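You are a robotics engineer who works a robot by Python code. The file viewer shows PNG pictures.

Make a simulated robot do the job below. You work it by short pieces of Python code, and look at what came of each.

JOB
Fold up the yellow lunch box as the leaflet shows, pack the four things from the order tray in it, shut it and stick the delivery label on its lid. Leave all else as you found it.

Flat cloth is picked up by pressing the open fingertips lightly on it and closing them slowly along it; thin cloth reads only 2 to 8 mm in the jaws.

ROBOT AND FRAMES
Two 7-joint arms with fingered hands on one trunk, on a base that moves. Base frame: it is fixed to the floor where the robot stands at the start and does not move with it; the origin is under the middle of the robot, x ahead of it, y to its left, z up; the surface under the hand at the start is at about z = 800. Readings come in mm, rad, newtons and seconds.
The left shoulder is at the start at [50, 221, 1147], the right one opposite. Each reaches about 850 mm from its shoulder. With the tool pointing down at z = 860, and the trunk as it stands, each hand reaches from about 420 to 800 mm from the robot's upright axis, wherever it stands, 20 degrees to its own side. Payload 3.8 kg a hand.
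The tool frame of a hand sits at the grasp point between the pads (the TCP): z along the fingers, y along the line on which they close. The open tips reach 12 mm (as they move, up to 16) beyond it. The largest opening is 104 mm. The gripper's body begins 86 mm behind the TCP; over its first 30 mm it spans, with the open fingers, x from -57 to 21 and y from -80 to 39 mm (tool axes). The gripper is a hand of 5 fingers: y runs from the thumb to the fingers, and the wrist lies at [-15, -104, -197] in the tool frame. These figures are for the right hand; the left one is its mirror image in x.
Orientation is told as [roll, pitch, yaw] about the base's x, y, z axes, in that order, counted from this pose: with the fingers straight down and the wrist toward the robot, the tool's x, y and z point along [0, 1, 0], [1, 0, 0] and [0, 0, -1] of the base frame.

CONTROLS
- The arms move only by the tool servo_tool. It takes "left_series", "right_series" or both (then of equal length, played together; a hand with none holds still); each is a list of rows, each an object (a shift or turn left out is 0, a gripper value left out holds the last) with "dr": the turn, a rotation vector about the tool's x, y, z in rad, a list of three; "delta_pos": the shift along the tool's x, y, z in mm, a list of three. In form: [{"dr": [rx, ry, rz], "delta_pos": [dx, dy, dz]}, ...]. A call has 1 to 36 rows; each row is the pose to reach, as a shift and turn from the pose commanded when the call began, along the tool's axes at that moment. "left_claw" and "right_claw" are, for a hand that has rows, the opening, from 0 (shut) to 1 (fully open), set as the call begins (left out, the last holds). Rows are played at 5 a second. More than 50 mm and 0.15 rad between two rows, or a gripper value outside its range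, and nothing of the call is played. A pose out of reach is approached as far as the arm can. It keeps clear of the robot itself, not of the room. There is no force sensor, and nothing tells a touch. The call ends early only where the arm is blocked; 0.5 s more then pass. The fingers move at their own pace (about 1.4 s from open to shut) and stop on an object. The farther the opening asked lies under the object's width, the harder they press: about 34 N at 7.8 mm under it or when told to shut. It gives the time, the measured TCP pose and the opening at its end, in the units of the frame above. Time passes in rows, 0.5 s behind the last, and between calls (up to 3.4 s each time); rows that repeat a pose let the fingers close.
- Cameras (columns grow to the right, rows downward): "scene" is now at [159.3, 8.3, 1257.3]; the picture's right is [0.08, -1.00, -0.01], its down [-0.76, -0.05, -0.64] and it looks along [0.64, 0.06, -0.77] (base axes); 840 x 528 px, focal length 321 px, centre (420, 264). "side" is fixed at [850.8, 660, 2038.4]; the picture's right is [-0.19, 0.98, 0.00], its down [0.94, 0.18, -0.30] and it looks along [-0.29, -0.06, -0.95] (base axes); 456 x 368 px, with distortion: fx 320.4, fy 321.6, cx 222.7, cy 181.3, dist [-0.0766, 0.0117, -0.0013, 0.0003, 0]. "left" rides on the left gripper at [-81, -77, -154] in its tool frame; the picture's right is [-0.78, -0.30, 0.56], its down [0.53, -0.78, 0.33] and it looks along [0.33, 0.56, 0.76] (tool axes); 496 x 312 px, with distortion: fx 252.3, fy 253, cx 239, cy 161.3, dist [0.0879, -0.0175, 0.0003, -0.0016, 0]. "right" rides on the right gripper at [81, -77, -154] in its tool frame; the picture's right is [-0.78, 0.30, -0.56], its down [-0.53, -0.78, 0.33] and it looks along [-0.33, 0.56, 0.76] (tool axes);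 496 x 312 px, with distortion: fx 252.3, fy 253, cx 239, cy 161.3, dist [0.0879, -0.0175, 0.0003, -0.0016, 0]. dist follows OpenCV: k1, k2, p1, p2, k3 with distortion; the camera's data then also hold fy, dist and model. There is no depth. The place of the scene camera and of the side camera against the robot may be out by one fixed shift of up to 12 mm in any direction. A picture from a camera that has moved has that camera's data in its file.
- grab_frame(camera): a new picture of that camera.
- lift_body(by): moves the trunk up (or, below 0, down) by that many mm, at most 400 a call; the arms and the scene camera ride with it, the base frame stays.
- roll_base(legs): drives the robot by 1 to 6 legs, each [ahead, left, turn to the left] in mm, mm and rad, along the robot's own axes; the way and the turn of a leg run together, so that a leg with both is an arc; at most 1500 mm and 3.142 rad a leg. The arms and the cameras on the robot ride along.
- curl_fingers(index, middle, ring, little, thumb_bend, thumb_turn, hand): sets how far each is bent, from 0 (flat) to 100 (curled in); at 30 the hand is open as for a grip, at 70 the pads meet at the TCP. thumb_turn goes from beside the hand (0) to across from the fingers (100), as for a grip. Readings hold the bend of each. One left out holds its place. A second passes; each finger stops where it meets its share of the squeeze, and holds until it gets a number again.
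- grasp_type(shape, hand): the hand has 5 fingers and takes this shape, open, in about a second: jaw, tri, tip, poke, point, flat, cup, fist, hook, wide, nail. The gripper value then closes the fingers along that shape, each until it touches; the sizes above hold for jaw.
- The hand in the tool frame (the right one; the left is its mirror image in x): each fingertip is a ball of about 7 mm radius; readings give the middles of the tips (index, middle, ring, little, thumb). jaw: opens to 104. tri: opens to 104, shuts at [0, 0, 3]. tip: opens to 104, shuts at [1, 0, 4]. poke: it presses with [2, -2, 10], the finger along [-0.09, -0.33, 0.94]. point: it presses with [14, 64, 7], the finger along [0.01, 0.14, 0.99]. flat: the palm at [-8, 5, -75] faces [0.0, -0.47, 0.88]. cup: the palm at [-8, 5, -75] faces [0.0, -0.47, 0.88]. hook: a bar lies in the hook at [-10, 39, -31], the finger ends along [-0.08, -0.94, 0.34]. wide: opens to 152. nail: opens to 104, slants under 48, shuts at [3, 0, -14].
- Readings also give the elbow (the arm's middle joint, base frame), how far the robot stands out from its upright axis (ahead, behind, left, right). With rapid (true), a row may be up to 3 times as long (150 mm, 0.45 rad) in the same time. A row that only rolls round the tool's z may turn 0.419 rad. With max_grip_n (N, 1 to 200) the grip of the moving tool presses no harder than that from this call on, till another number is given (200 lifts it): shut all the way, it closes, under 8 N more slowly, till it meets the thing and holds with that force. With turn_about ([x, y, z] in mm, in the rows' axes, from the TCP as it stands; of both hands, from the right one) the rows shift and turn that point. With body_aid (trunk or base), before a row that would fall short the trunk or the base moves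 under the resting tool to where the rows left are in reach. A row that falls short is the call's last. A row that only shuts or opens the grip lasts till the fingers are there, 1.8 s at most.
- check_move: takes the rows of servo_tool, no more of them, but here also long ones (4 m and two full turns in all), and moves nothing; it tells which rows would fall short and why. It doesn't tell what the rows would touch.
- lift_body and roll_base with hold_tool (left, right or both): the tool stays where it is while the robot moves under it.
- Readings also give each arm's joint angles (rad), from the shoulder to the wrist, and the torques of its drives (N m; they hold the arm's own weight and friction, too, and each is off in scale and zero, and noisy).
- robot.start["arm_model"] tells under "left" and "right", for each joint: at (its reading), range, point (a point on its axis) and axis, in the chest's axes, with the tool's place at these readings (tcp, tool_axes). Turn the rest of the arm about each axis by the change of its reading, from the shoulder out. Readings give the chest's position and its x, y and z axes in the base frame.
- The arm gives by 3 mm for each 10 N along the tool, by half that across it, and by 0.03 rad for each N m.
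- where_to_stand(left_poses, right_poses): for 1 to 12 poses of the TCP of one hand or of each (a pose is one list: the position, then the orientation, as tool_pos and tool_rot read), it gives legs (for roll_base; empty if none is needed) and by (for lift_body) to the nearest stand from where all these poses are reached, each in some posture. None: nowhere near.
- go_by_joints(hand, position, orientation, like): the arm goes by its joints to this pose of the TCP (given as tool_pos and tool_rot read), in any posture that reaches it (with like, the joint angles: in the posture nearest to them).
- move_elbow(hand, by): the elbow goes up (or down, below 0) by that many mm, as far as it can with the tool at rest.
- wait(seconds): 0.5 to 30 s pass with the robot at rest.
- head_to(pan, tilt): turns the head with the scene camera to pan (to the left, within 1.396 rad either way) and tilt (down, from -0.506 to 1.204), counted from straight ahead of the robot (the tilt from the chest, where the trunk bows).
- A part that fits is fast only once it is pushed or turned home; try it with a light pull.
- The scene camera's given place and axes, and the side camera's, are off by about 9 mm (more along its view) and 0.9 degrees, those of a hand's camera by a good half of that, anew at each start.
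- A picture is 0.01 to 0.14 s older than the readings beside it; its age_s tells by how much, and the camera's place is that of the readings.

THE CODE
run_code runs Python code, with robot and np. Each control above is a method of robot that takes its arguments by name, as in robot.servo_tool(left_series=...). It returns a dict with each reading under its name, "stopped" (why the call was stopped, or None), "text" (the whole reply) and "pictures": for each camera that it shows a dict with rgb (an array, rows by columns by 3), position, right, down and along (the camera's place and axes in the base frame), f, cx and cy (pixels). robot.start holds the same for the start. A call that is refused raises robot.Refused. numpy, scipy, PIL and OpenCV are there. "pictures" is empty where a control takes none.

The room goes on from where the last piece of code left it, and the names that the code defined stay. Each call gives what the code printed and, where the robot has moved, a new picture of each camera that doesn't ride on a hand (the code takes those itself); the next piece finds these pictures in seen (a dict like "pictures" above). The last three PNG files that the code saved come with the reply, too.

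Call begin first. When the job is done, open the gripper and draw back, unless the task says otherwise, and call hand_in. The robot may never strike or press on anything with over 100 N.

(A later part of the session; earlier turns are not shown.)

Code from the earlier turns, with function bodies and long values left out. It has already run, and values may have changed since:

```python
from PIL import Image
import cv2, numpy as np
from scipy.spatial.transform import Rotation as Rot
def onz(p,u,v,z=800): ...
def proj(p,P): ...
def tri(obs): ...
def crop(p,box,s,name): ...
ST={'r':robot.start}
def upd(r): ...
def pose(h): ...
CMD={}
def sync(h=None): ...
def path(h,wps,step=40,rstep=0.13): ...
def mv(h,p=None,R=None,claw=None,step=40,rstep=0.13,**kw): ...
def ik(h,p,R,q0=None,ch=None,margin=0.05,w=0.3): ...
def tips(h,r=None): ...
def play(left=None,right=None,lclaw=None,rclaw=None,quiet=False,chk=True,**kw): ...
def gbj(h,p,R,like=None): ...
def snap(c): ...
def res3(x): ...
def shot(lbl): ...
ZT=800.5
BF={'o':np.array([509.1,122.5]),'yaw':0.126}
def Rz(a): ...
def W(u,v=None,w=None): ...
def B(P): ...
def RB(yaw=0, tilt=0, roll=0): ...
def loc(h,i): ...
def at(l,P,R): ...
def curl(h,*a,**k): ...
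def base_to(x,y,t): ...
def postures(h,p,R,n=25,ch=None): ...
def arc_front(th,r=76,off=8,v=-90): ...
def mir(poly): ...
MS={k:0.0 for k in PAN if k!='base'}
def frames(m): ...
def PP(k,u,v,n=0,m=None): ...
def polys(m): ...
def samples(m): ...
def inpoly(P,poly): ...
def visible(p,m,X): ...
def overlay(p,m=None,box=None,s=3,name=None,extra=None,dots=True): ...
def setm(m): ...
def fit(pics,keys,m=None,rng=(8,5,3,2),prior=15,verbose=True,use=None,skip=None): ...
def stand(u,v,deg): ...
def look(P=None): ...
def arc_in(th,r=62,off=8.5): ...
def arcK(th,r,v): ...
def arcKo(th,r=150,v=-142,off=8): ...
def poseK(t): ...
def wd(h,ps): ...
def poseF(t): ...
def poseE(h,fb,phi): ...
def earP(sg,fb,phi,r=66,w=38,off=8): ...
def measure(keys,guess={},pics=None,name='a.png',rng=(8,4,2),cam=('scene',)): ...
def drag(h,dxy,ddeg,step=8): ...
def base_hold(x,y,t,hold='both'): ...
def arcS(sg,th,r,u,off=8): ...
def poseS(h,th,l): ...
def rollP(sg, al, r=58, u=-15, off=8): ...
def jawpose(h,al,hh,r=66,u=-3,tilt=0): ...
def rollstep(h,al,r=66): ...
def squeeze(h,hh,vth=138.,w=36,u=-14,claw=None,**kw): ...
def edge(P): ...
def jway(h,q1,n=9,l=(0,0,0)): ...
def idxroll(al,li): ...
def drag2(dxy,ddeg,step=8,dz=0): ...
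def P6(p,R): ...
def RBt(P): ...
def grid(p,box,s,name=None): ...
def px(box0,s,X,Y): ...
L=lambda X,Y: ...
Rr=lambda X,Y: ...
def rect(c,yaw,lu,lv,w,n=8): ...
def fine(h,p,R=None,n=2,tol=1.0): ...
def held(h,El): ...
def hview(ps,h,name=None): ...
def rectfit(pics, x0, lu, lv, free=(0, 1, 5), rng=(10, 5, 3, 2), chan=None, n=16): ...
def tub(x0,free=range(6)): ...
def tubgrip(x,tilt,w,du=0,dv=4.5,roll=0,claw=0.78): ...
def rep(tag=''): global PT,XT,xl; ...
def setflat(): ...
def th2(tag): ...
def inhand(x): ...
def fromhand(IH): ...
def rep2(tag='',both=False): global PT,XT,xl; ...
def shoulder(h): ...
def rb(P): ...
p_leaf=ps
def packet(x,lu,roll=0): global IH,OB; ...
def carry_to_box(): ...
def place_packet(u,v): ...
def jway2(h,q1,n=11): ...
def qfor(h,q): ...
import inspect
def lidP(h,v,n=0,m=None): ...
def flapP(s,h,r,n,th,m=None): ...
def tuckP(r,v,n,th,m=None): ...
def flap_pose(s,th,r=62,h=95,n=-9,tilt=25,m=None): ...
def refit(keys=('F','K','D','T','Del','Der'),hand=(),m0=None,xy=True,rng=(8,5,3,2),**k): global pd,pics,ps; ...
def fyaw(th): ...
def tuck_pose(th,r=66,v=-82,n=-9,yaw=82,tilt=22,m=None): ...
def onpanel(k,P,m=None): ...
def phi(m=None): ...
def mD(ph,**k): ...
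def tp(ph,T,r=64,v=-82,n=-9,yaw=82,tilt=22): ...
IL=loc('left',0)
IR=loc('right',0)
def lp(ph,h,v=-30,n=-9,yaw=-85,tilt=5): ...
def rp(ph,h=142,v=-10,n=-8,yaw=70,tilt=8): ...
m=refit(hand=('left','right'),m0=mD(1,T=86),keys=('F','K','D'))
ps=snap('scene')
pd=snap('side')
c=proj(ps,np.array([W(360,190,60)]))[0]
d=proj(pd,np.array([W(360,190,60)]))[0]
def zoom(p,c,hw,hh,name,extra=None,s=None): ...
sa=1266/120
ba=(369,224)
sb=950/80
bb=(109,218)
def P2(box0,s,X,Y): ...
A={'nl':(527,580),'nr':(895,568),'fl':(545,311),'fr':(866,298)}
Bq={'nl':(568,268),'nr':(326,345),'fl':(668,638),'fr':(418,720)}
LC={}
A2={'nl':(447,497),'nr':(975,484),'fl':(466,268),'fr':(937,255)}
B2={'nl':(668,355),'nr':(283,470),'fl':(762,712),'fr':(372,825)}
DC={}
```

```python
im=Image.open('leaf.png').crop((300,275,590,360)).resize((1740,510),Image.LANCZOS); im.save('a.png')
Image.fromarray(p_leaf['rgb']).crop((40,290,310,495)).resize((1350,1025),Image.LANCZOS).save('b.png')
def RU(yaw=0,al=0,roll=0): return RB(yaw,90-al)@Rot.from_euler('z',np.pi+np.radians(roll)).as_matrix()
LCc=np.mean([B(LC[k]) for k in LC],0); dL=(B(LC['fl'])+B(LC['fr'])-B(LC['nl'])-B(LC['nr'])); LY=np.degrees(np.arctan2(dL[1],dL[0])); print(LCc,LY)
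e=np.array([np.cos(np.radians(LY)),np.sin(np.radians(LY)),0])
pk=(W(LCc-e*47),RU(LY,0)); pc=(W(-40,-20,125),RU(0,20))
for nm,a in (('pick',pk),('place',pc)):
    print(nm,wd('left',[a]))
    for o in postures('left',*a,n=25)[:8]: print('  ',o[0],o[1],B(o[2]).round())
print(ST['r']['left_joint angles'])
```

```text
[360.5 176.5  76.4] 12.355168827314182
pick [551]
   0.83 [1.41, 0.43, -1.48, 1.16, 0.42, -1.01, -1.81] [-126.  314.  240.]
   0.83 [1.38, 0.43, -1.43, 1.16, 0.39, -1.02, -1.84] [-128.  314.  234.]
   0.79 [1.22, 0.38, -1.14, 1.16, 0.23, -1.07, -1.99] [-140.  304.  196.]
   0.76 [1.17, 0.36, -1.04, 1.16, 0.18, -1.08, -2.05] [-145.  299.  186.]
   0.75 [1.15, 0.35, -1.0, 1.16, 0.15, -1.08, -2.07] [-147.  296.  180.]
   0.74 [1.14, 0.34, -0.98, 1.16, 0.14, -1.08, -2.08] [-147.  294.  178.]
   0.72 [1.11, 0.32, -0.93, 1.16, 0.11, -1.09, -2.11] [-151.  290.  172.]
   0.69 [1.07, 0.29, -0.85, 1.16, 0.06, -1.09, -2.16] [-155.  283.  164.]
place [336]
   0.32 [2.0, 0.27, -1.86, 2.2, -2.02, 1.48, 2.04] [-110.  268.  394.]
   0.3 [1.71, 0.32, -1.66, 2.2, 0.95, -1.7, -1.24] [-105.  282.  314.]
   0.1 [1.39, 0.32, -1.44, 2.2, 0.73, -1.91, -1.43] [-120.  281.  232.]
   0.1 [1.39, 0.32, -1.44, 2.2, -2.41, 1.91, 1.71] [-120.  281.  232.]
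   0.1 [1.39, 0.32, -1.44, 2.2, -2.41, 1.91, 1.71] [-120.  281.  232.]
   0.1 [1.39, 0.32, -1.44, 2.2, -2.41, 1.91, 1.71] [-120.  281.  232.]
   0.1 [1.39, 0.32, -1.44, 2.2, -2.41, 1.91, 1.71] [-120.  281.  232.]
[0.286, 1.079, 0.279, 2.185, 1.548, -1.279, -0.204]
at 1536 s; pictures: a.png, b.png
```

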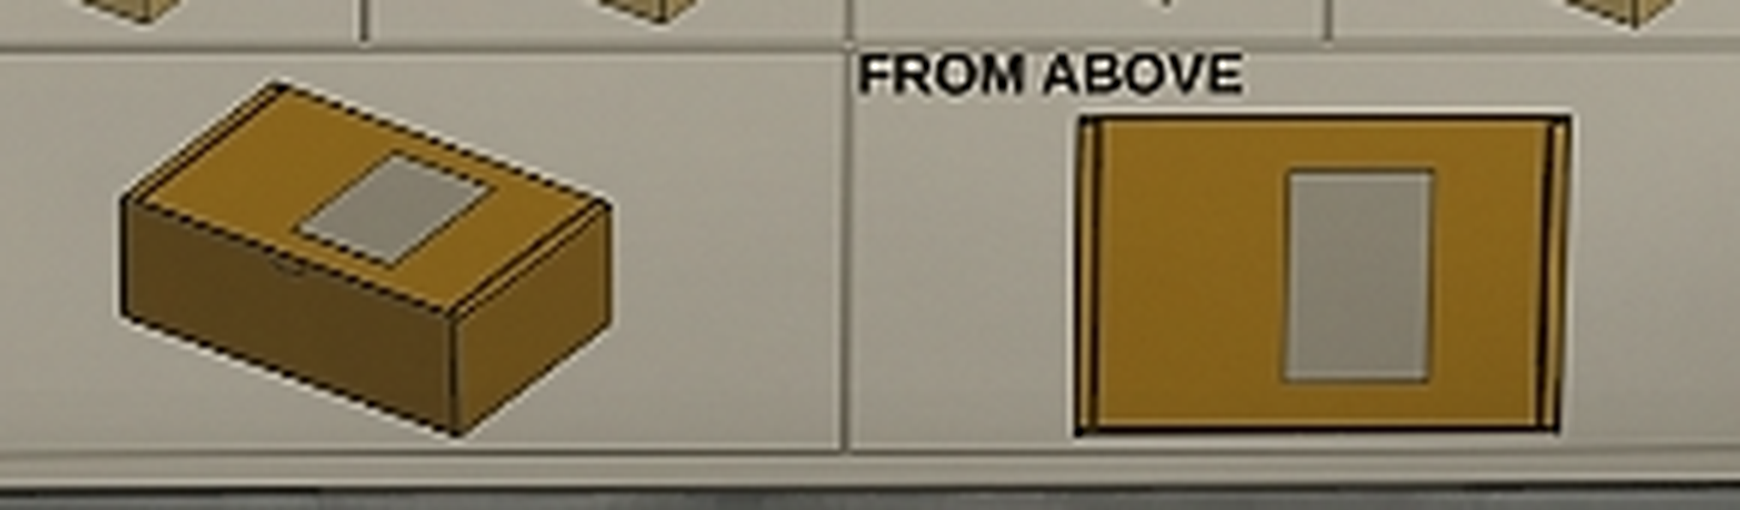

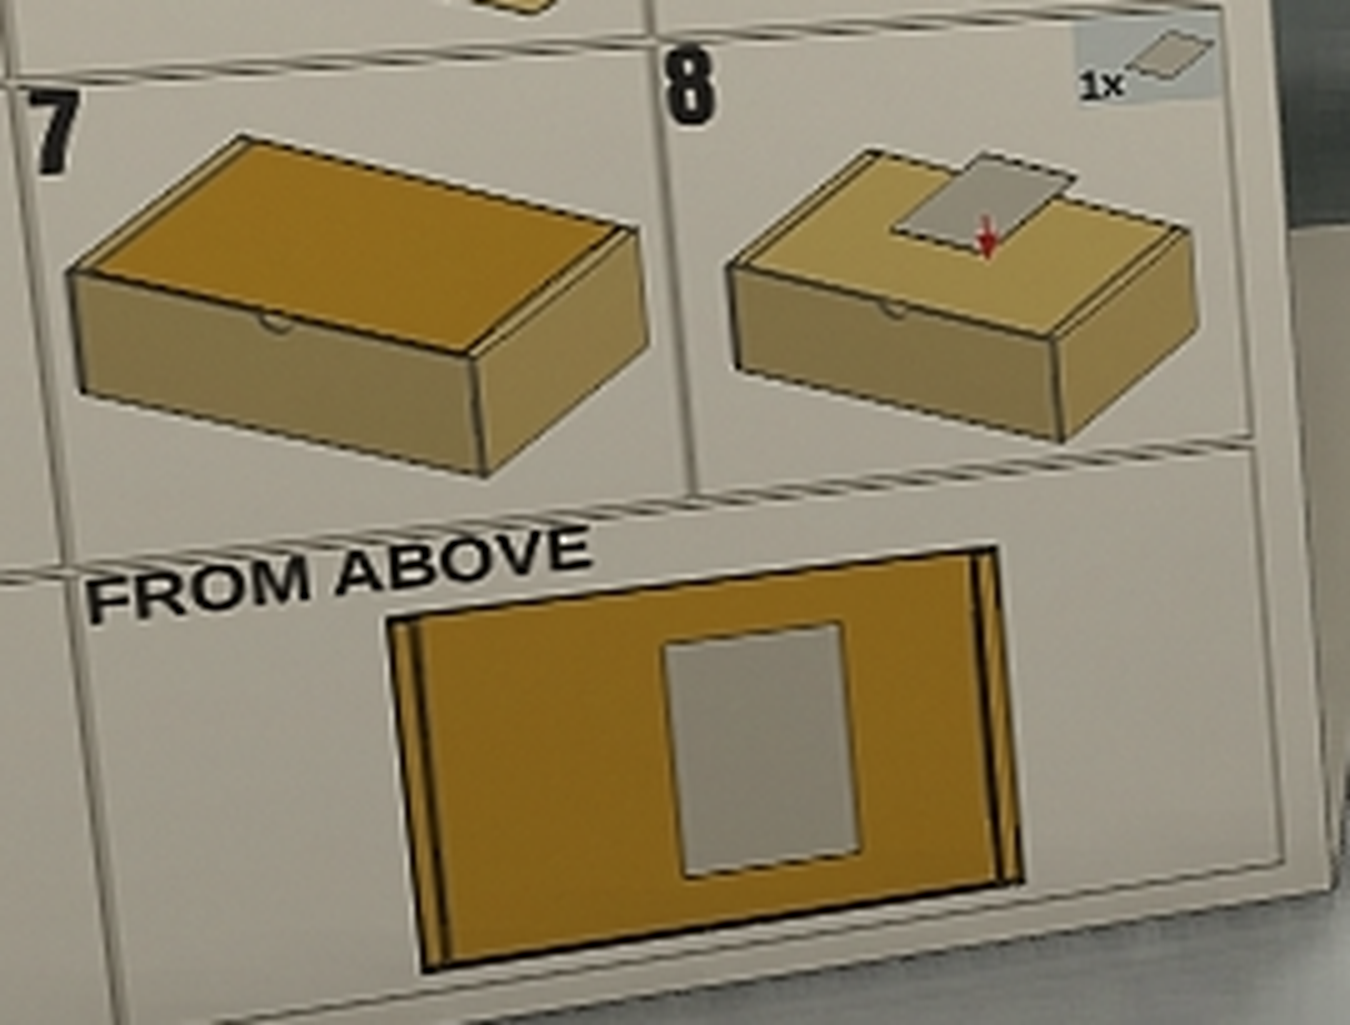

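```python
p,R=pose('right'); p2=W(-70,-300,240)
qr,e_=ik('right',p2,R,[0.2,1.0,0.3,2.1,1.9,-1.4,-0.6]); print(qr.round(2)); print(jway2('right',qr,5))
gbj('right',p2,R,like=[0.2,1.0,0.3,2.1,1.9,-1.4,-0.6])
upd(robot.grasp_type(shape='tri',hand='left')); sync(); print(ST['r']['left_fingertips'],ST['r']['left_bend'])
pU=(W(170,190,200),RU(LY,0))
print(wd('left',[pU]))
qu,e_=ik('left',*pU,[1.1,0.38,-1.2,1.9,0.4,-1.5,-1.8]); print(qu.round(2),e_)
print(jway2('left',qu,11))
```

```text
[ 0.3  1.2  0.4  2.1  1.9 -1.5 -0.6]
[[ -37. -283.  209. -169. -339.  359. -405. -504.  356.]
 [ -45. -270.  220. -173. -334.  370. -394. -505.  325.]
 [ -52. -269.  230. -179. -335.  380. -387. -502.  292.]
 [ -60. -280.  237. -189. -343.  387. -384. -496.  259.]
 [ -70. -300.  240. -202. -356.  390. -385. -487.  226.]]
right None [546.6, -187.5, 1040.0] [-0.001, -0.169, 1.334] [-0.002, 1.332, 0.595, 2.065, 2.046, -1.389, -0.62]
[[-7.6, 56.0, 4.9], [7.1, 51.7, 4.4], [25.0, -6.4, -56.0], [37.1, -9.3, -61.8], [-1.4, -55.2, 2.7]] [32.0, 35.0, 95.0, 97.0, 32.0, 98.0]
[386]
[ 1.2  0.8 -1.   2.   0.4 -1.6 -1.9] 0.0026214658101071037
[[   6.  253.  214. -145.  281.  353. -339.  490.  198.]
 [  24.  256.  193. -137.  278.  323. -324.  484.  192.]
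 [  42.  257.  176. -127.  276.  295. -309.  476.  188.]
 [  60.  256.  163. -116.  275.  272. -293.  469.  185.]
 [  77.  253.  154. -103.  275.  254. -277.  461.  184.]
 [  95.  248.  151.  -89.  276.  242. -260.  452.  186.]
 [ 113.  241.  152.  -73.  276.  238. -243.  444.  189.]
 [ 130.  231.  159.  -56.  273.  241. -227.  435.  195.]
 [ 145.  220.  169.  -39.  267.  251. -211.  426.  203.]
 [ 159.  206.  183.  -24.  256.  267. -196.  417.  212.]
 [ 170.  190.  200.  -12.  239.  287. -182.  408.  224.]]
at 1540 s; pictures: scene, side
```

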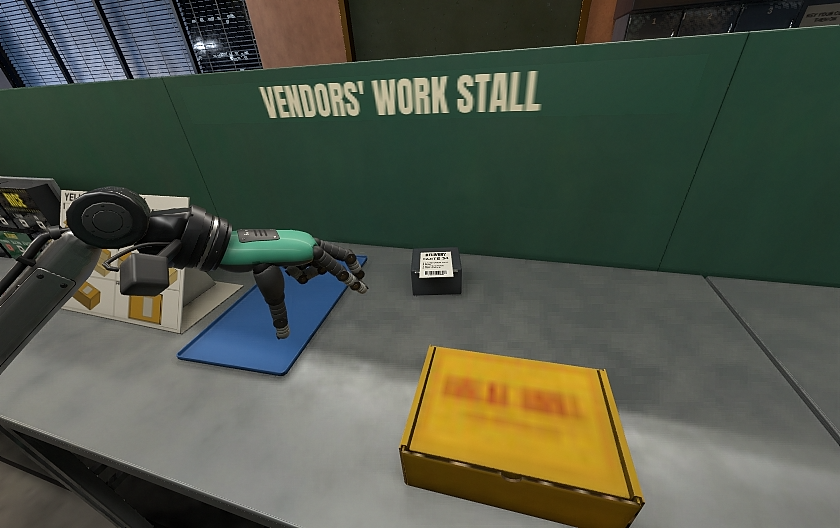

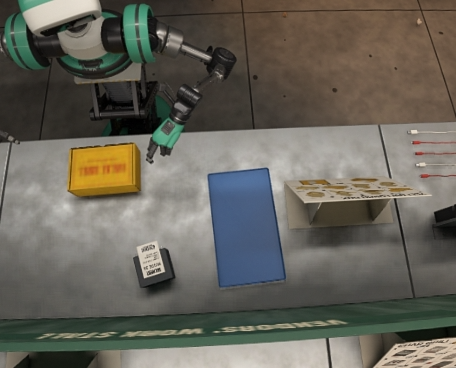

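```python
gbj('left',*pU,like=[1.15,0.5,-1.1,2.0,0.4,-1.6,-1.85])
play(left=[CMD['left']]*3,lclaw=0.0,max_grip_n=6); upd(robot.wait(seconds=1.0))
print(ST['r']['left_fingertips'],ST['r']['left_bend'],ST['r']['left_finger_gap'])
play(left=[CMD['left']]*4,lclaw=0.25)
print(ST['r']['left_fingertips'],ST['r']['left_bend'],ST['r']['left_finger_gap'])
mv('left',W(LCc-e*130+[0,0,45]),RU(LY,0))
pL=snap('left'); Image.fromarray(pL['rgb']).resize((1488,936),Image.LANCZOS).save('a.png')
```

```text
code212:1: UserWarning: Gimbal lock detected. Setting third angle to zero since it is not possible to uniquely determine all angles.
  gbj('left',*pU,like=[1.15,0.5,-1.1,2.0,0.4,-1.6,-1.85])
left None [639.2, 350.1, 1000.6] [-0.642, 1.569, 2.997] [1.182, 0.761, -1.007, 1.998, 0.377, -1.569, -1.948]
left [ 639.2  350.2 1000.6] [-0.548, 1.571, 3.093] err [0.  0.1 0. ] 0.003 gap 19.0 q [1.18, 0.76, -1.01, 2.0, 0.38, -1.57, -1.95]
[[-7.8, 33.4, 4.1], [9.5, 3.9, 5.8], [25.0, -6.4, -56.0], [36.3, -8.4, -62.5], [-0.2, -5.2, 3.8]] [49.0, 70.0, 95.0, 96.0, 72.0, 100.0] 9.0
left [ 639.2  350.2 1000.6] [-0.541, 1.571, 3.098] err [0.  0.1 0. ] 0.002 gap 27.0 q [1.18, 0.76, -1.01, 2.0, 0.38, -1.57, -1.95]
[[-7.4, 20.6, 4.7], [8.4, 19.6, 3.6], [25.0, -6.4, -56.0], [36.3, -8.4, -62.5], [-0.1, -21.0, 3.4]] [60.0, 60.0, 95.0, 96.0, 60.0, 100.0] 27.0
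left [709.8 325.5 922.2] [-1.974, 1.569, 1.667] err [-1.6 -3.   0.3] 0.002 gap 27.0 q [1.16, 0.54, -1.12, 1.64, 0.23, -1.38, -1.91]
at 1553 s; pictures: scene, side, a.png
```

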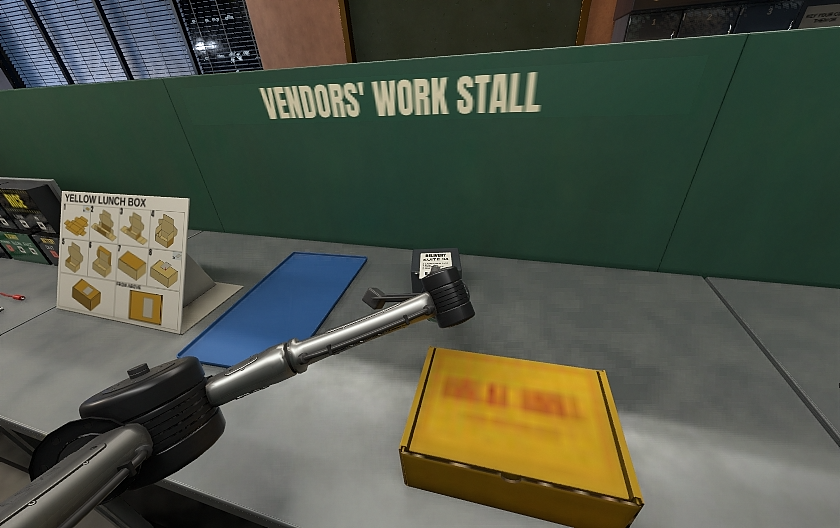

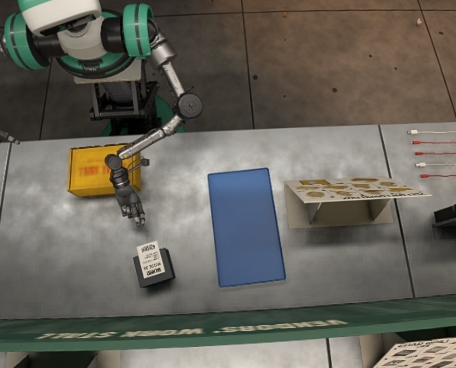

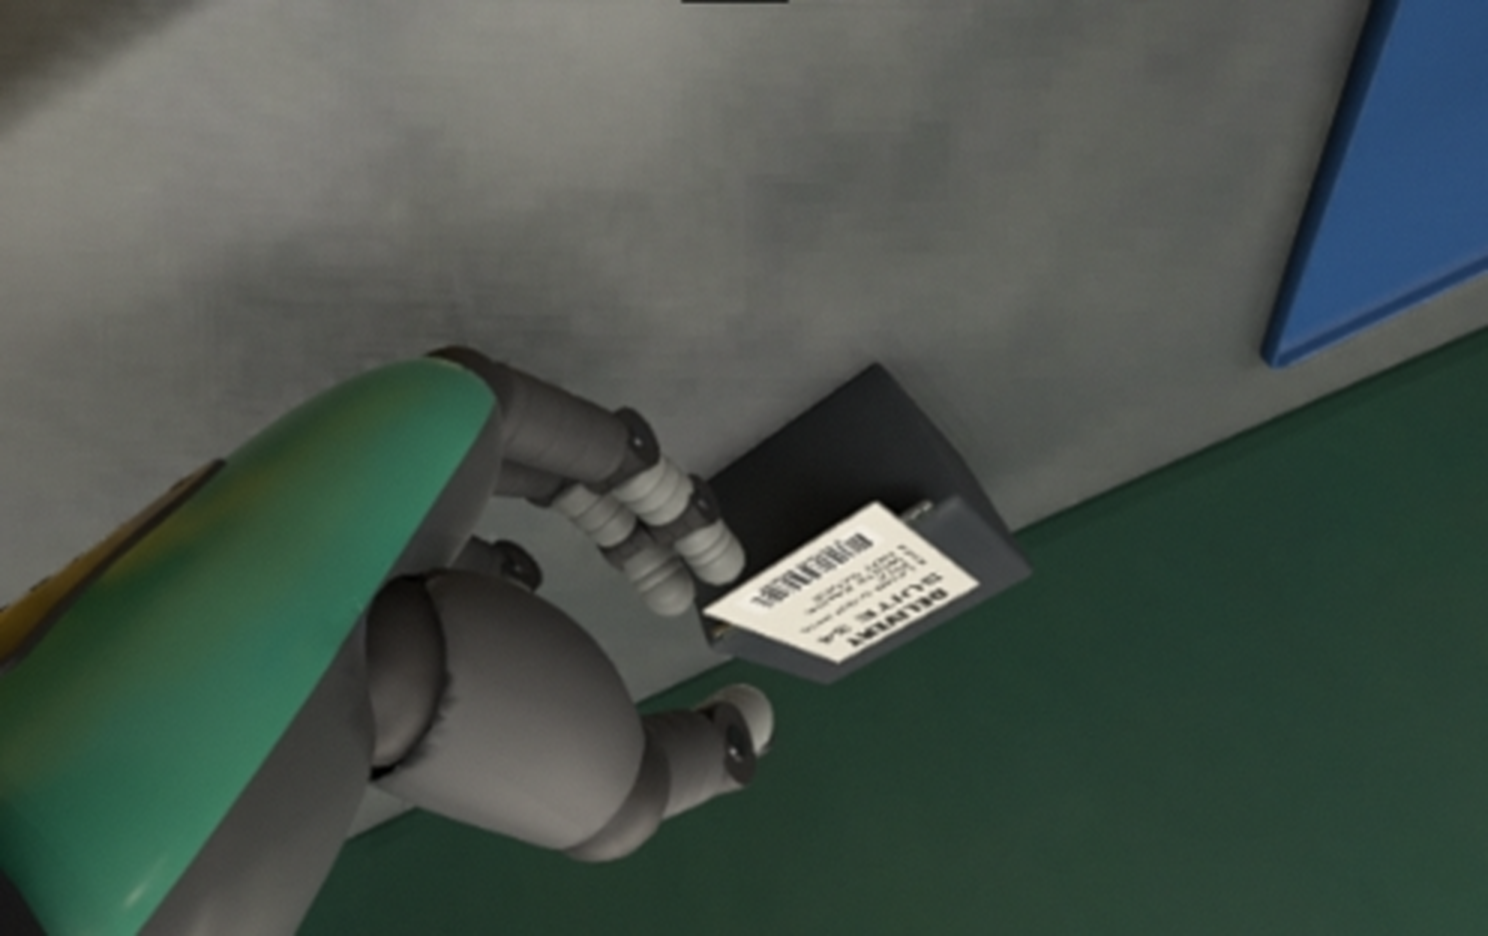

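```python
pd=snap('side')
x0=[*LCc,0,0,LY]
for P_ in ([pL,pd],[pL,pd,ps]):
    x,X,med=rectfit(P_,x0,115,77.5,free=(0,1,2,5)); print(x.round(1),med)
x,X,med=rectfit([pL,pd,ps],x0,115,77.5,free=(0,1,2,3,4,5)); print(x.round(1),med)
x,X,med=rectfit([pL],x0,115,77.5,free=(0,1,2,5)); print(x.round(1),med)
zoom(pL,proj(pL,np.array([W(LCc)]))[0],90,65,'a.png',extra=np.r_[X,tips('left')])
play(left=[CMD['left']]*6,lclaw=0.0,max_grip_n=10,quiet=True)
for i in range(3):
    print(ST['r']['left_fingertips'],ST['r']['left_bend'],ST['r']['left_finger_gap']); upd(robot.wait(seconds=0.8))
p_=snap('left'); zoom(p_,(240,200),90,65,'b.png');
```

```text
[360.6 172.4  76.    0.    0.   12.1] 0.24958726735987405
[359.9 174.6  76.8   0.    0.   12.2] 0.4410046063046793
[360.1 175.   76.5  -1.   -0.6  11.7] 0.277624704073143
[359.2 172.1  76.4   0.    0.   12.1] 0.2247912244164661
[[-7.4, 1.3, 4.2], [9.1, 2.2, 2.8], [25.6, -7.3, -63.3], [35.3, -7.1, -68.9], [-0.8, -4.5, 2.1]] [71.0, 71.0, 100.0, 100.0, 70.0, 100.0] 0.0
[[-7.4, 1.3, 4.2], [9.1, 2.2, 2.8], [24.8, -3.4, -65.5], [36.3, -5.3, -70.6], [-0.8, -4.5, 2.1]] [71.0, 71.0, 100.0, 100.0, 70.0, 100.0] 0.0
[[-7.4, 1.3, 4.2], [9.1, 2.2, 2.8], [24.8, -3.4, -65.5], [36.3, -5.3, -70.6], [-0.8, -4.5, 2.1]] [71.0, 71.0, 100.0, 100.0, 70.0, 100.0] 0.0
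at 1558 s; pictures: scene, side, a.png, b.png
```

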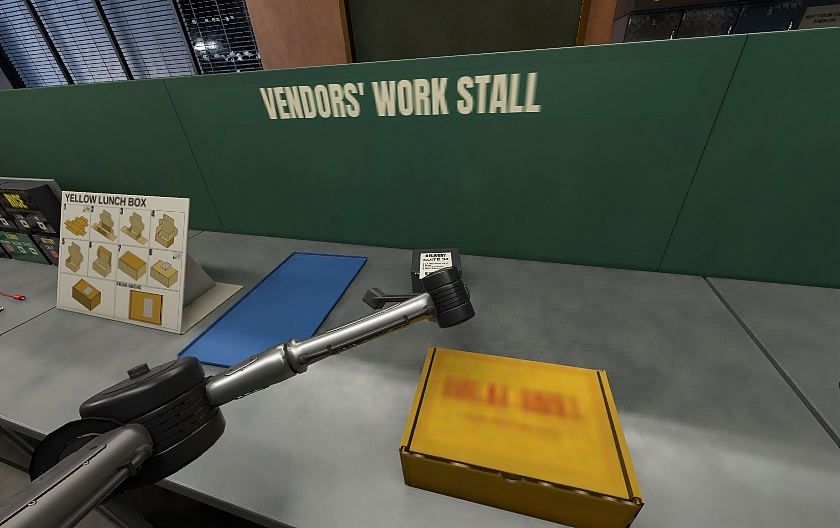

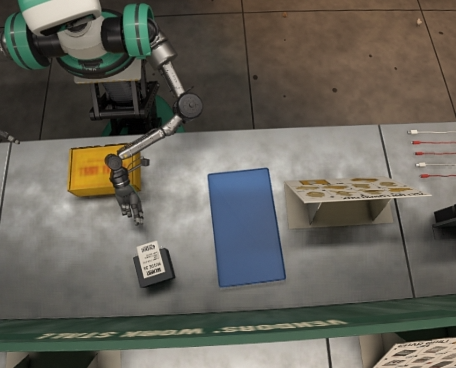

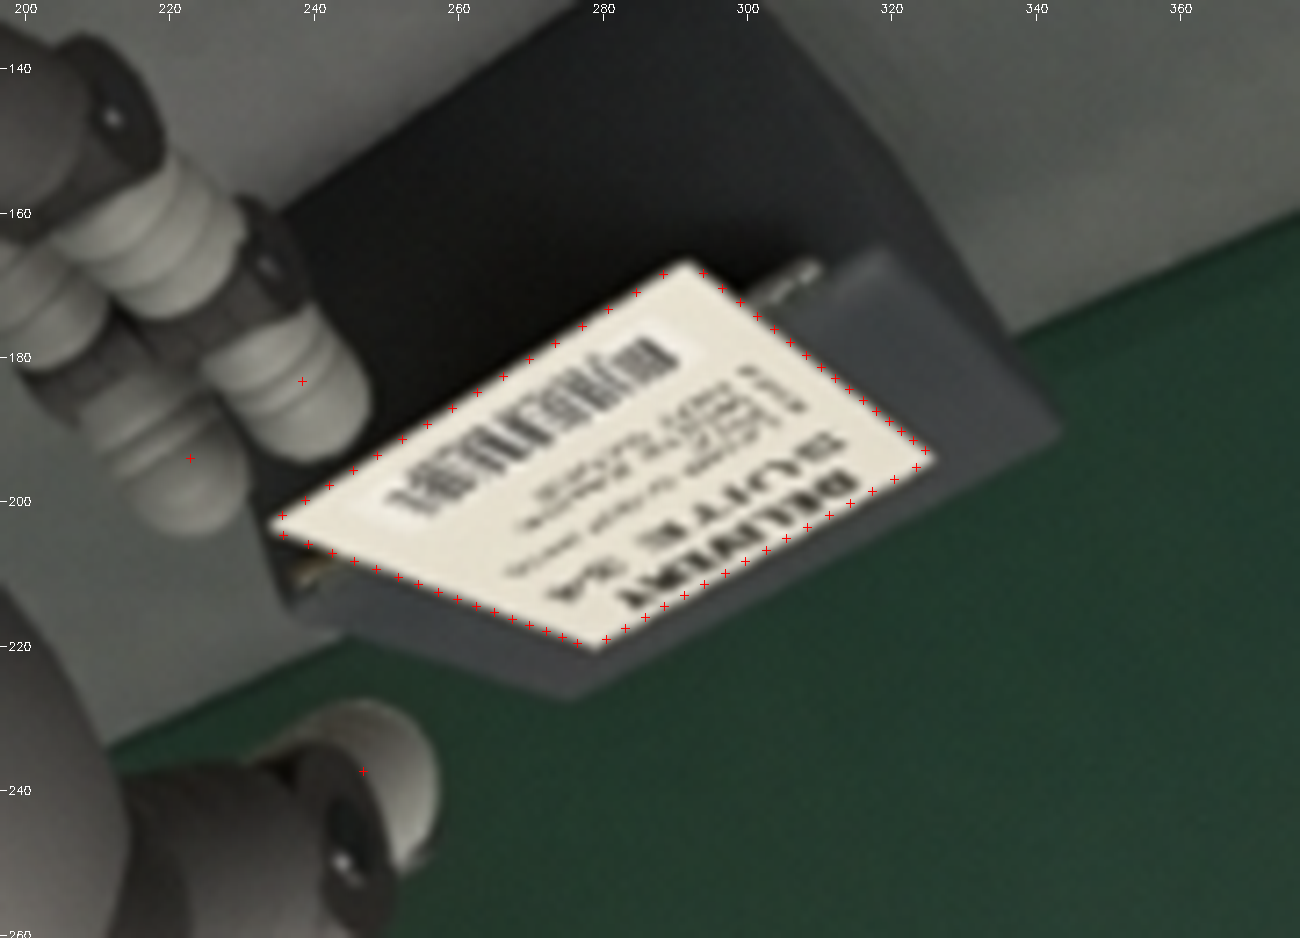

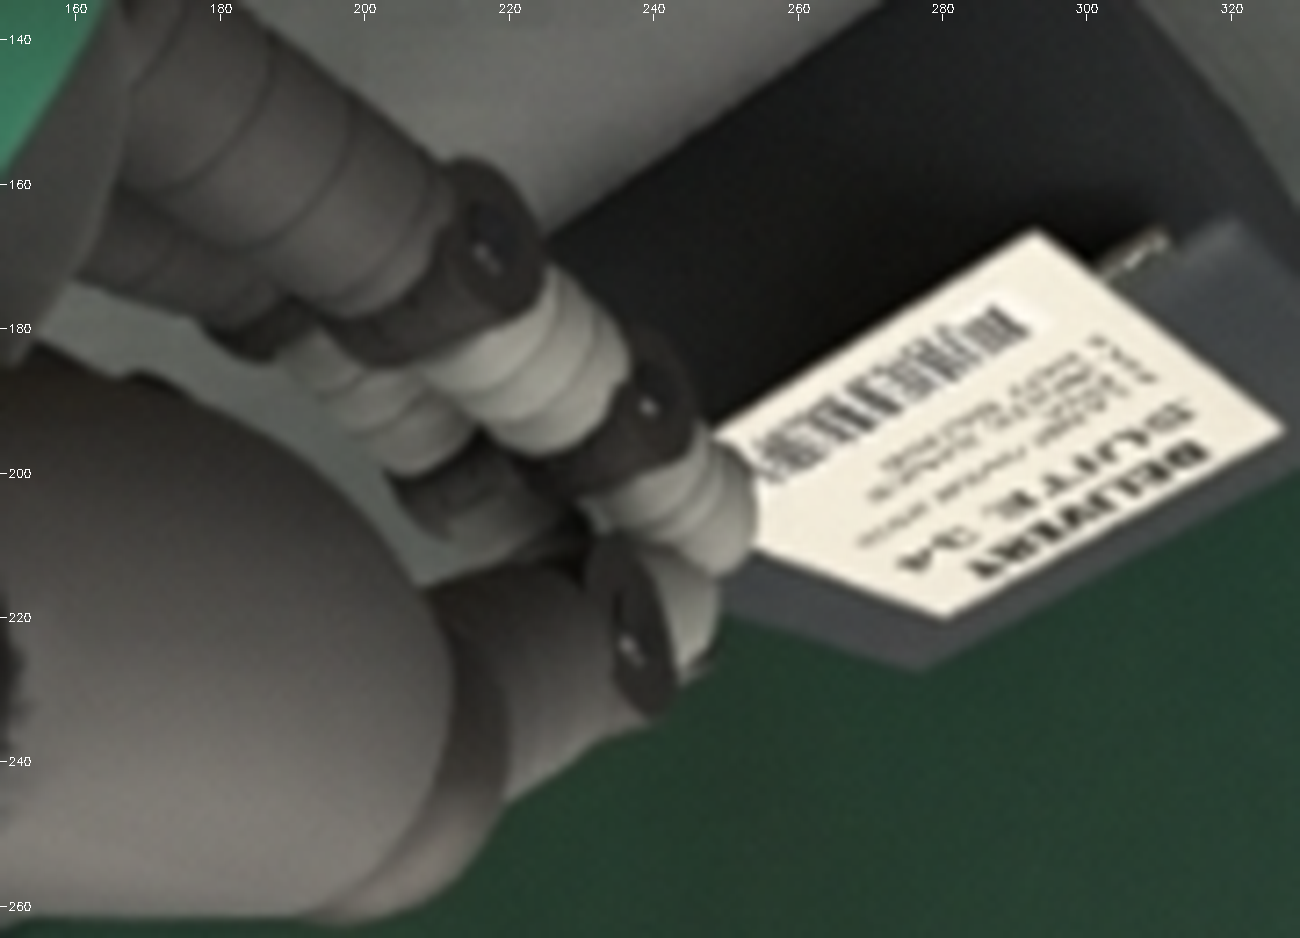

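```python
LCc=np.array([359.6,172.3,76.3]); LY=12.1; e=np.array([np.cos(np.radians(LY)),np.sin(np.radians(LY)),0]); en=np.array([-e[1],e[0],0])
for uv in ((309,167),(318,164.5),(239,209.5),(343.5,190)): q=B(onz(pL,*uv,ZT+75))-LCc; print(round(q@e+57.5,1),round(q@en,1))
play(left=[CMD['left']]*4,lclaw=0.23,quiet=True)
play(left=path('left',[W(LCc-e*110),W(LCc-e*75)],step=15)); fine('left',W(LCc-e*75))
pL2=snap('left'); pd=snap('side')
x,X,med=rectfit([pL,pL2,pd],[*LCc,0,0,LY],115,77.5,free=(0,1,2,5)); print(x.round(1),med)
x,X,med=rectfit([pL2],[*LCc,0,0,LY],115,77.5,free=(0,1,2,5)); print(x.round(1),med)
zoom(pL2,(260,215),100,70,'a.png',extra=np.r_[X,tips('left')]); print([B(t).round(1) for t in tips('left')])
```

```text
23.2 49.9
29.2 58.6
22.4 -46.0
137.8 58.7
left [760.1 351.5 876.4] [-0.342, 1.569, -2.987] err [ 0.2  0.6 -0.4] 0.003 gap 23.5 q [1.18, 0.44, -1.14, 1.32, 0.21, -1.16, -1.94]
fine [ 0.2  0.6 -0.4]
[360.3 173.4  76.8   0.    0.   12.3] 0.2650244704725293
[356.9 173.8  78.4   0.    0.   12.4] 0.086010037305957
[array([289.1, 166.7,  56.5]), array([292. , 149.8,  56.5]), array([237.1, 121.1,  83.4]), array([233.6, 109. ,  84. ]), array([290.2, 157.9,  95.9])]
at 1562 s; pictures: scene, side, a.png
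```

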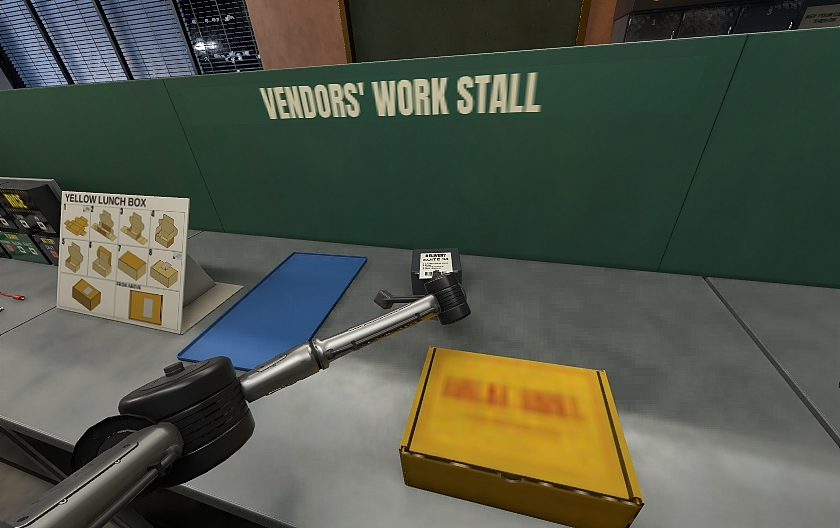

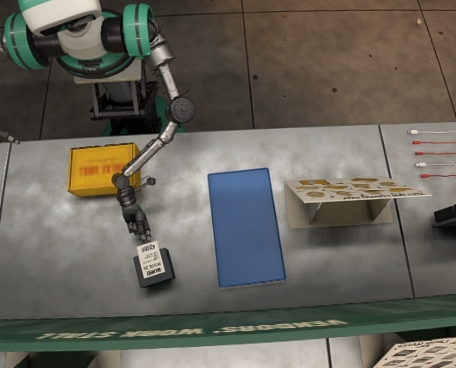

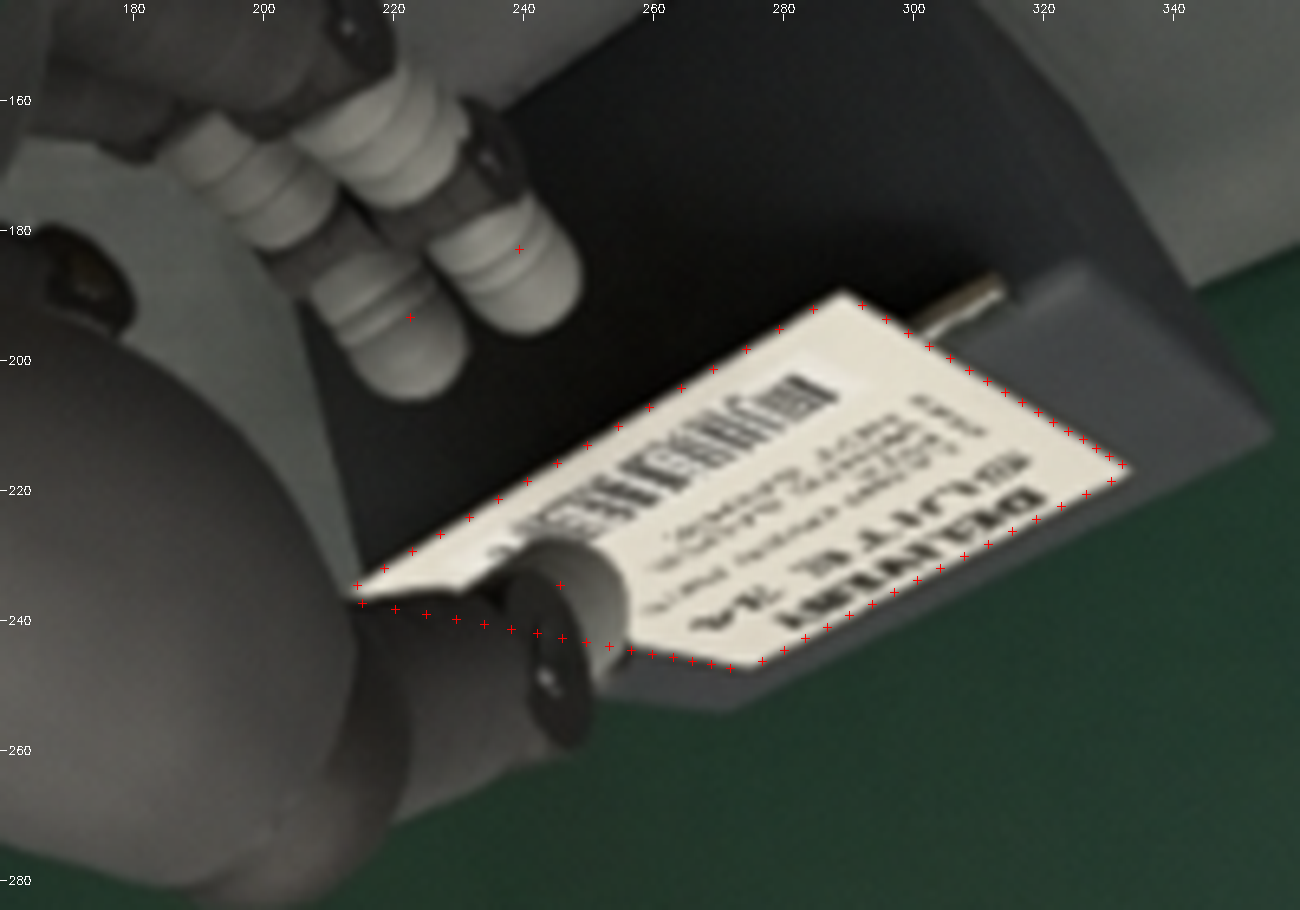

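```python
LCc=np.array([359.4,173.4,76.3])
play(left=path('left',[W(LCc-e*50.5)],step=6)); fine('left',W(LCc-e*50.5),tol=0.8)
p_=snap('left'); zoom(p_,(260,215),100,70,'a.png')
play(left=[CMD['left']]*6,lclaw=0.0,max_grip_n=10,quiet=True)
for i in range(2):
    print(ST['r']['left_fingertips'],ST['r']['left_bend'],ST['r']['left_finger_gap'],B(pose('left')[0]).round(1)); upd(robot.wait(seconds=0.6))
pL3=snap('left'); 
x,X,med=rectfit([pL3],[*LCc,0,0,LY],115,77.5,free=(0,1,2,3,4,5)); print(x.round(1),med)
zoom(pL3,(260,215),100,70,'b.png',extra=X);
```

```text
left [781.9 364.2 875.8] [-0.498, 1.57, 3.139] err [ 0.9  0.7 -1. ] 0.004 gap 23.5 q [1.21, 0.39, -1.13, 1.19, 0.23, -1.09, -1.98]
fine [-0.4  0.7  0.7]
[[-9.0, 3.7, 4.2], [8.2, 4.4, 3.0], [24.9, -6.5, -63.1], [36.0, -6.7, -68.2], [-0.6, -6.9, 2.7]] [70.0, 71.0, 100.0, 100.0, 69.0, 100.0] 0.2 [309.9 163.6  77.2]
[[-9.0, 3.7, 4.2], [8.2, 4.4, 3.0], [25.0, -4.9, -65.0], [36.8, -5.7, -70.2], [-0.6, -6.9, 2.7]] [70.0, 71.0, 100.0, 100.0, 69.0, 100.0] 0.2 [309.9 163.6  77.2]
[353.5 172.   81.9  -2.7  -0.6   8.9] 0.17395633953671708
at 1568 s; pictures: scene, side, a.png, b.png
```

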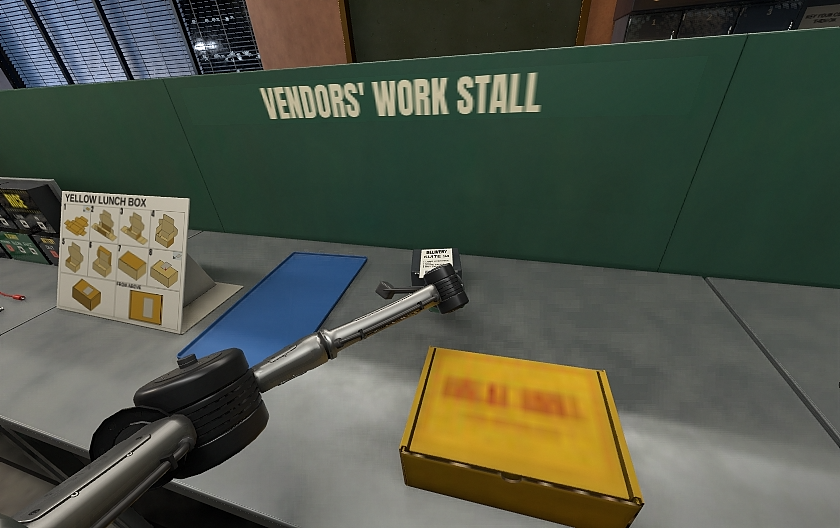

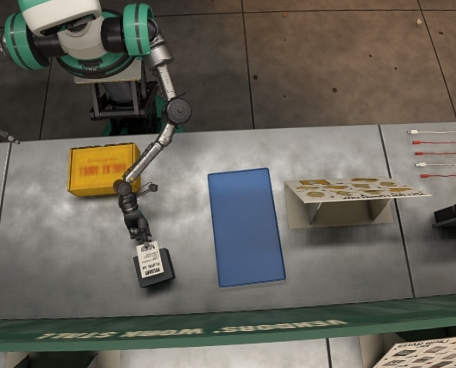

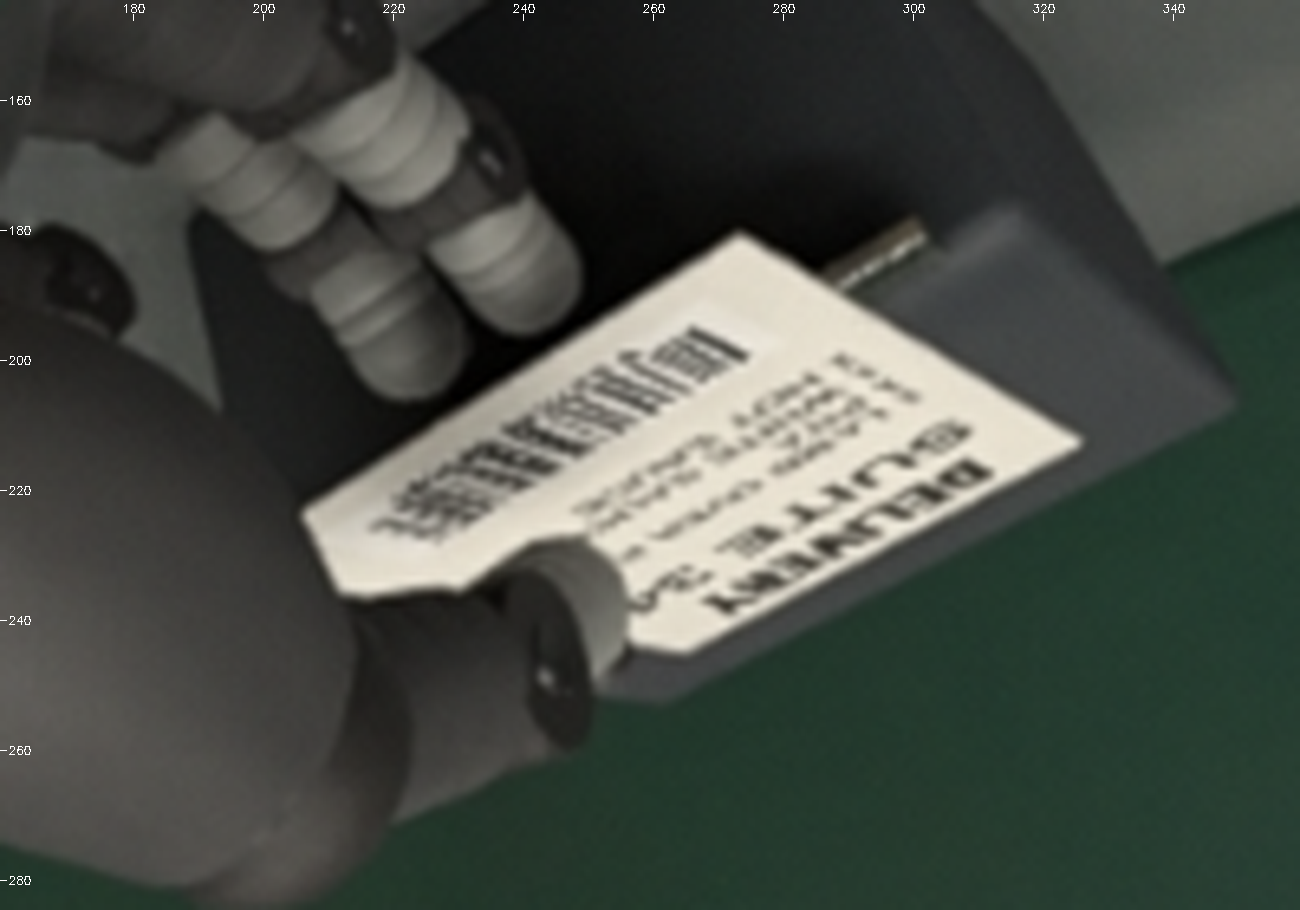

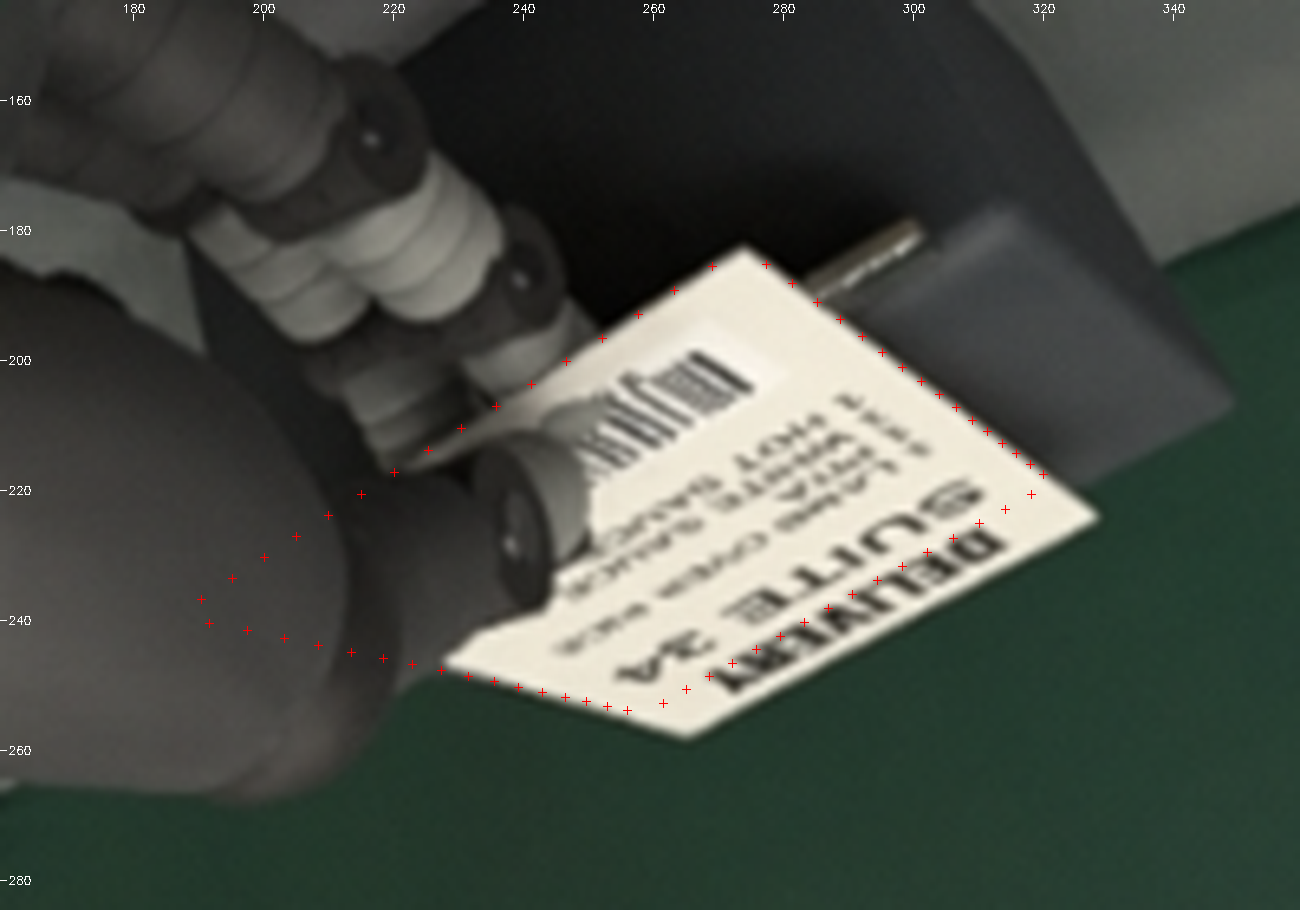

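```python
x,X,med=rectfit([pL3,snap('side')],[*(LCc+[0,0,7]),0,-6.5,LY],115,77.5,free=(0,1,2,3,4,5),rng=(6,4,3,2)); print(x.round(1),med)
def lab_in_hand(x):
    p,R=pose('left'); Rl=Rz(BF['yaw'])@Rot.from_euler('xyz',x[3:],degrees=True).as_matrix(); return R.T@(W(x[:3])-p),R.T@Rl
def lab_now(LH,pr=None):
    p,R=pr or pose('left'); Rl=Rz(BF['yaw']).T@R@LH[1]; return np.r_[B(p+R@LH[0]),Rot.from_matrix(Rl).as_euler('xyz',degrees=True)]
LH=lab_in_hand(x)
play(left=path('left',[W(LCc-e*54+[0,0,10]),W(LCc-e*75+[0,0,45])],step=8))
pL3=snap('left'); pd=snap('side'); ps=snap('scene')
x0=lab_now(LH); x,X,med=rectfit([pL3,pd],x0,115,77.5,free=(0,1,2,3,4,5),rng=(6,4,3,2)); print(x0.round(1),x.round(1),med)
print(ST['r']['left_fingertips'],ST['r']['left_bend'])
zoom(pL3,(260,215),110,80,'b.png',extra=X);
```

```text
[359.2 174.1  83.1  -1.4  -5.   11.2] 0.2297857212159017
left [758.4 352.  920.3] [-0.036, 1.568, -2.681] err [-1.   0.1 -1.5] 0.004 gap 0.2 q [1.23, 0.46, -1.11, 1.39, 0.26, -1.24, -1.99]
[334.5 168.4 125.6  -1.4  -4.9  11.1] [335.1 167.1 126.6  -1.5  -5.1  11. ] 0.2125433828412261
[[-9.0, 3.7, 4.2], [8.2, 4.4, 3.0], [25.0, -4.9, -65.0], [36.9, -5.0, -70.1], [-0.6, -6.9, 2.7]] [70.0, 71.0, 100.0, 100.0, 69.0, 100.0]
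at 1569 s; pictures: scene, side, b.png
```

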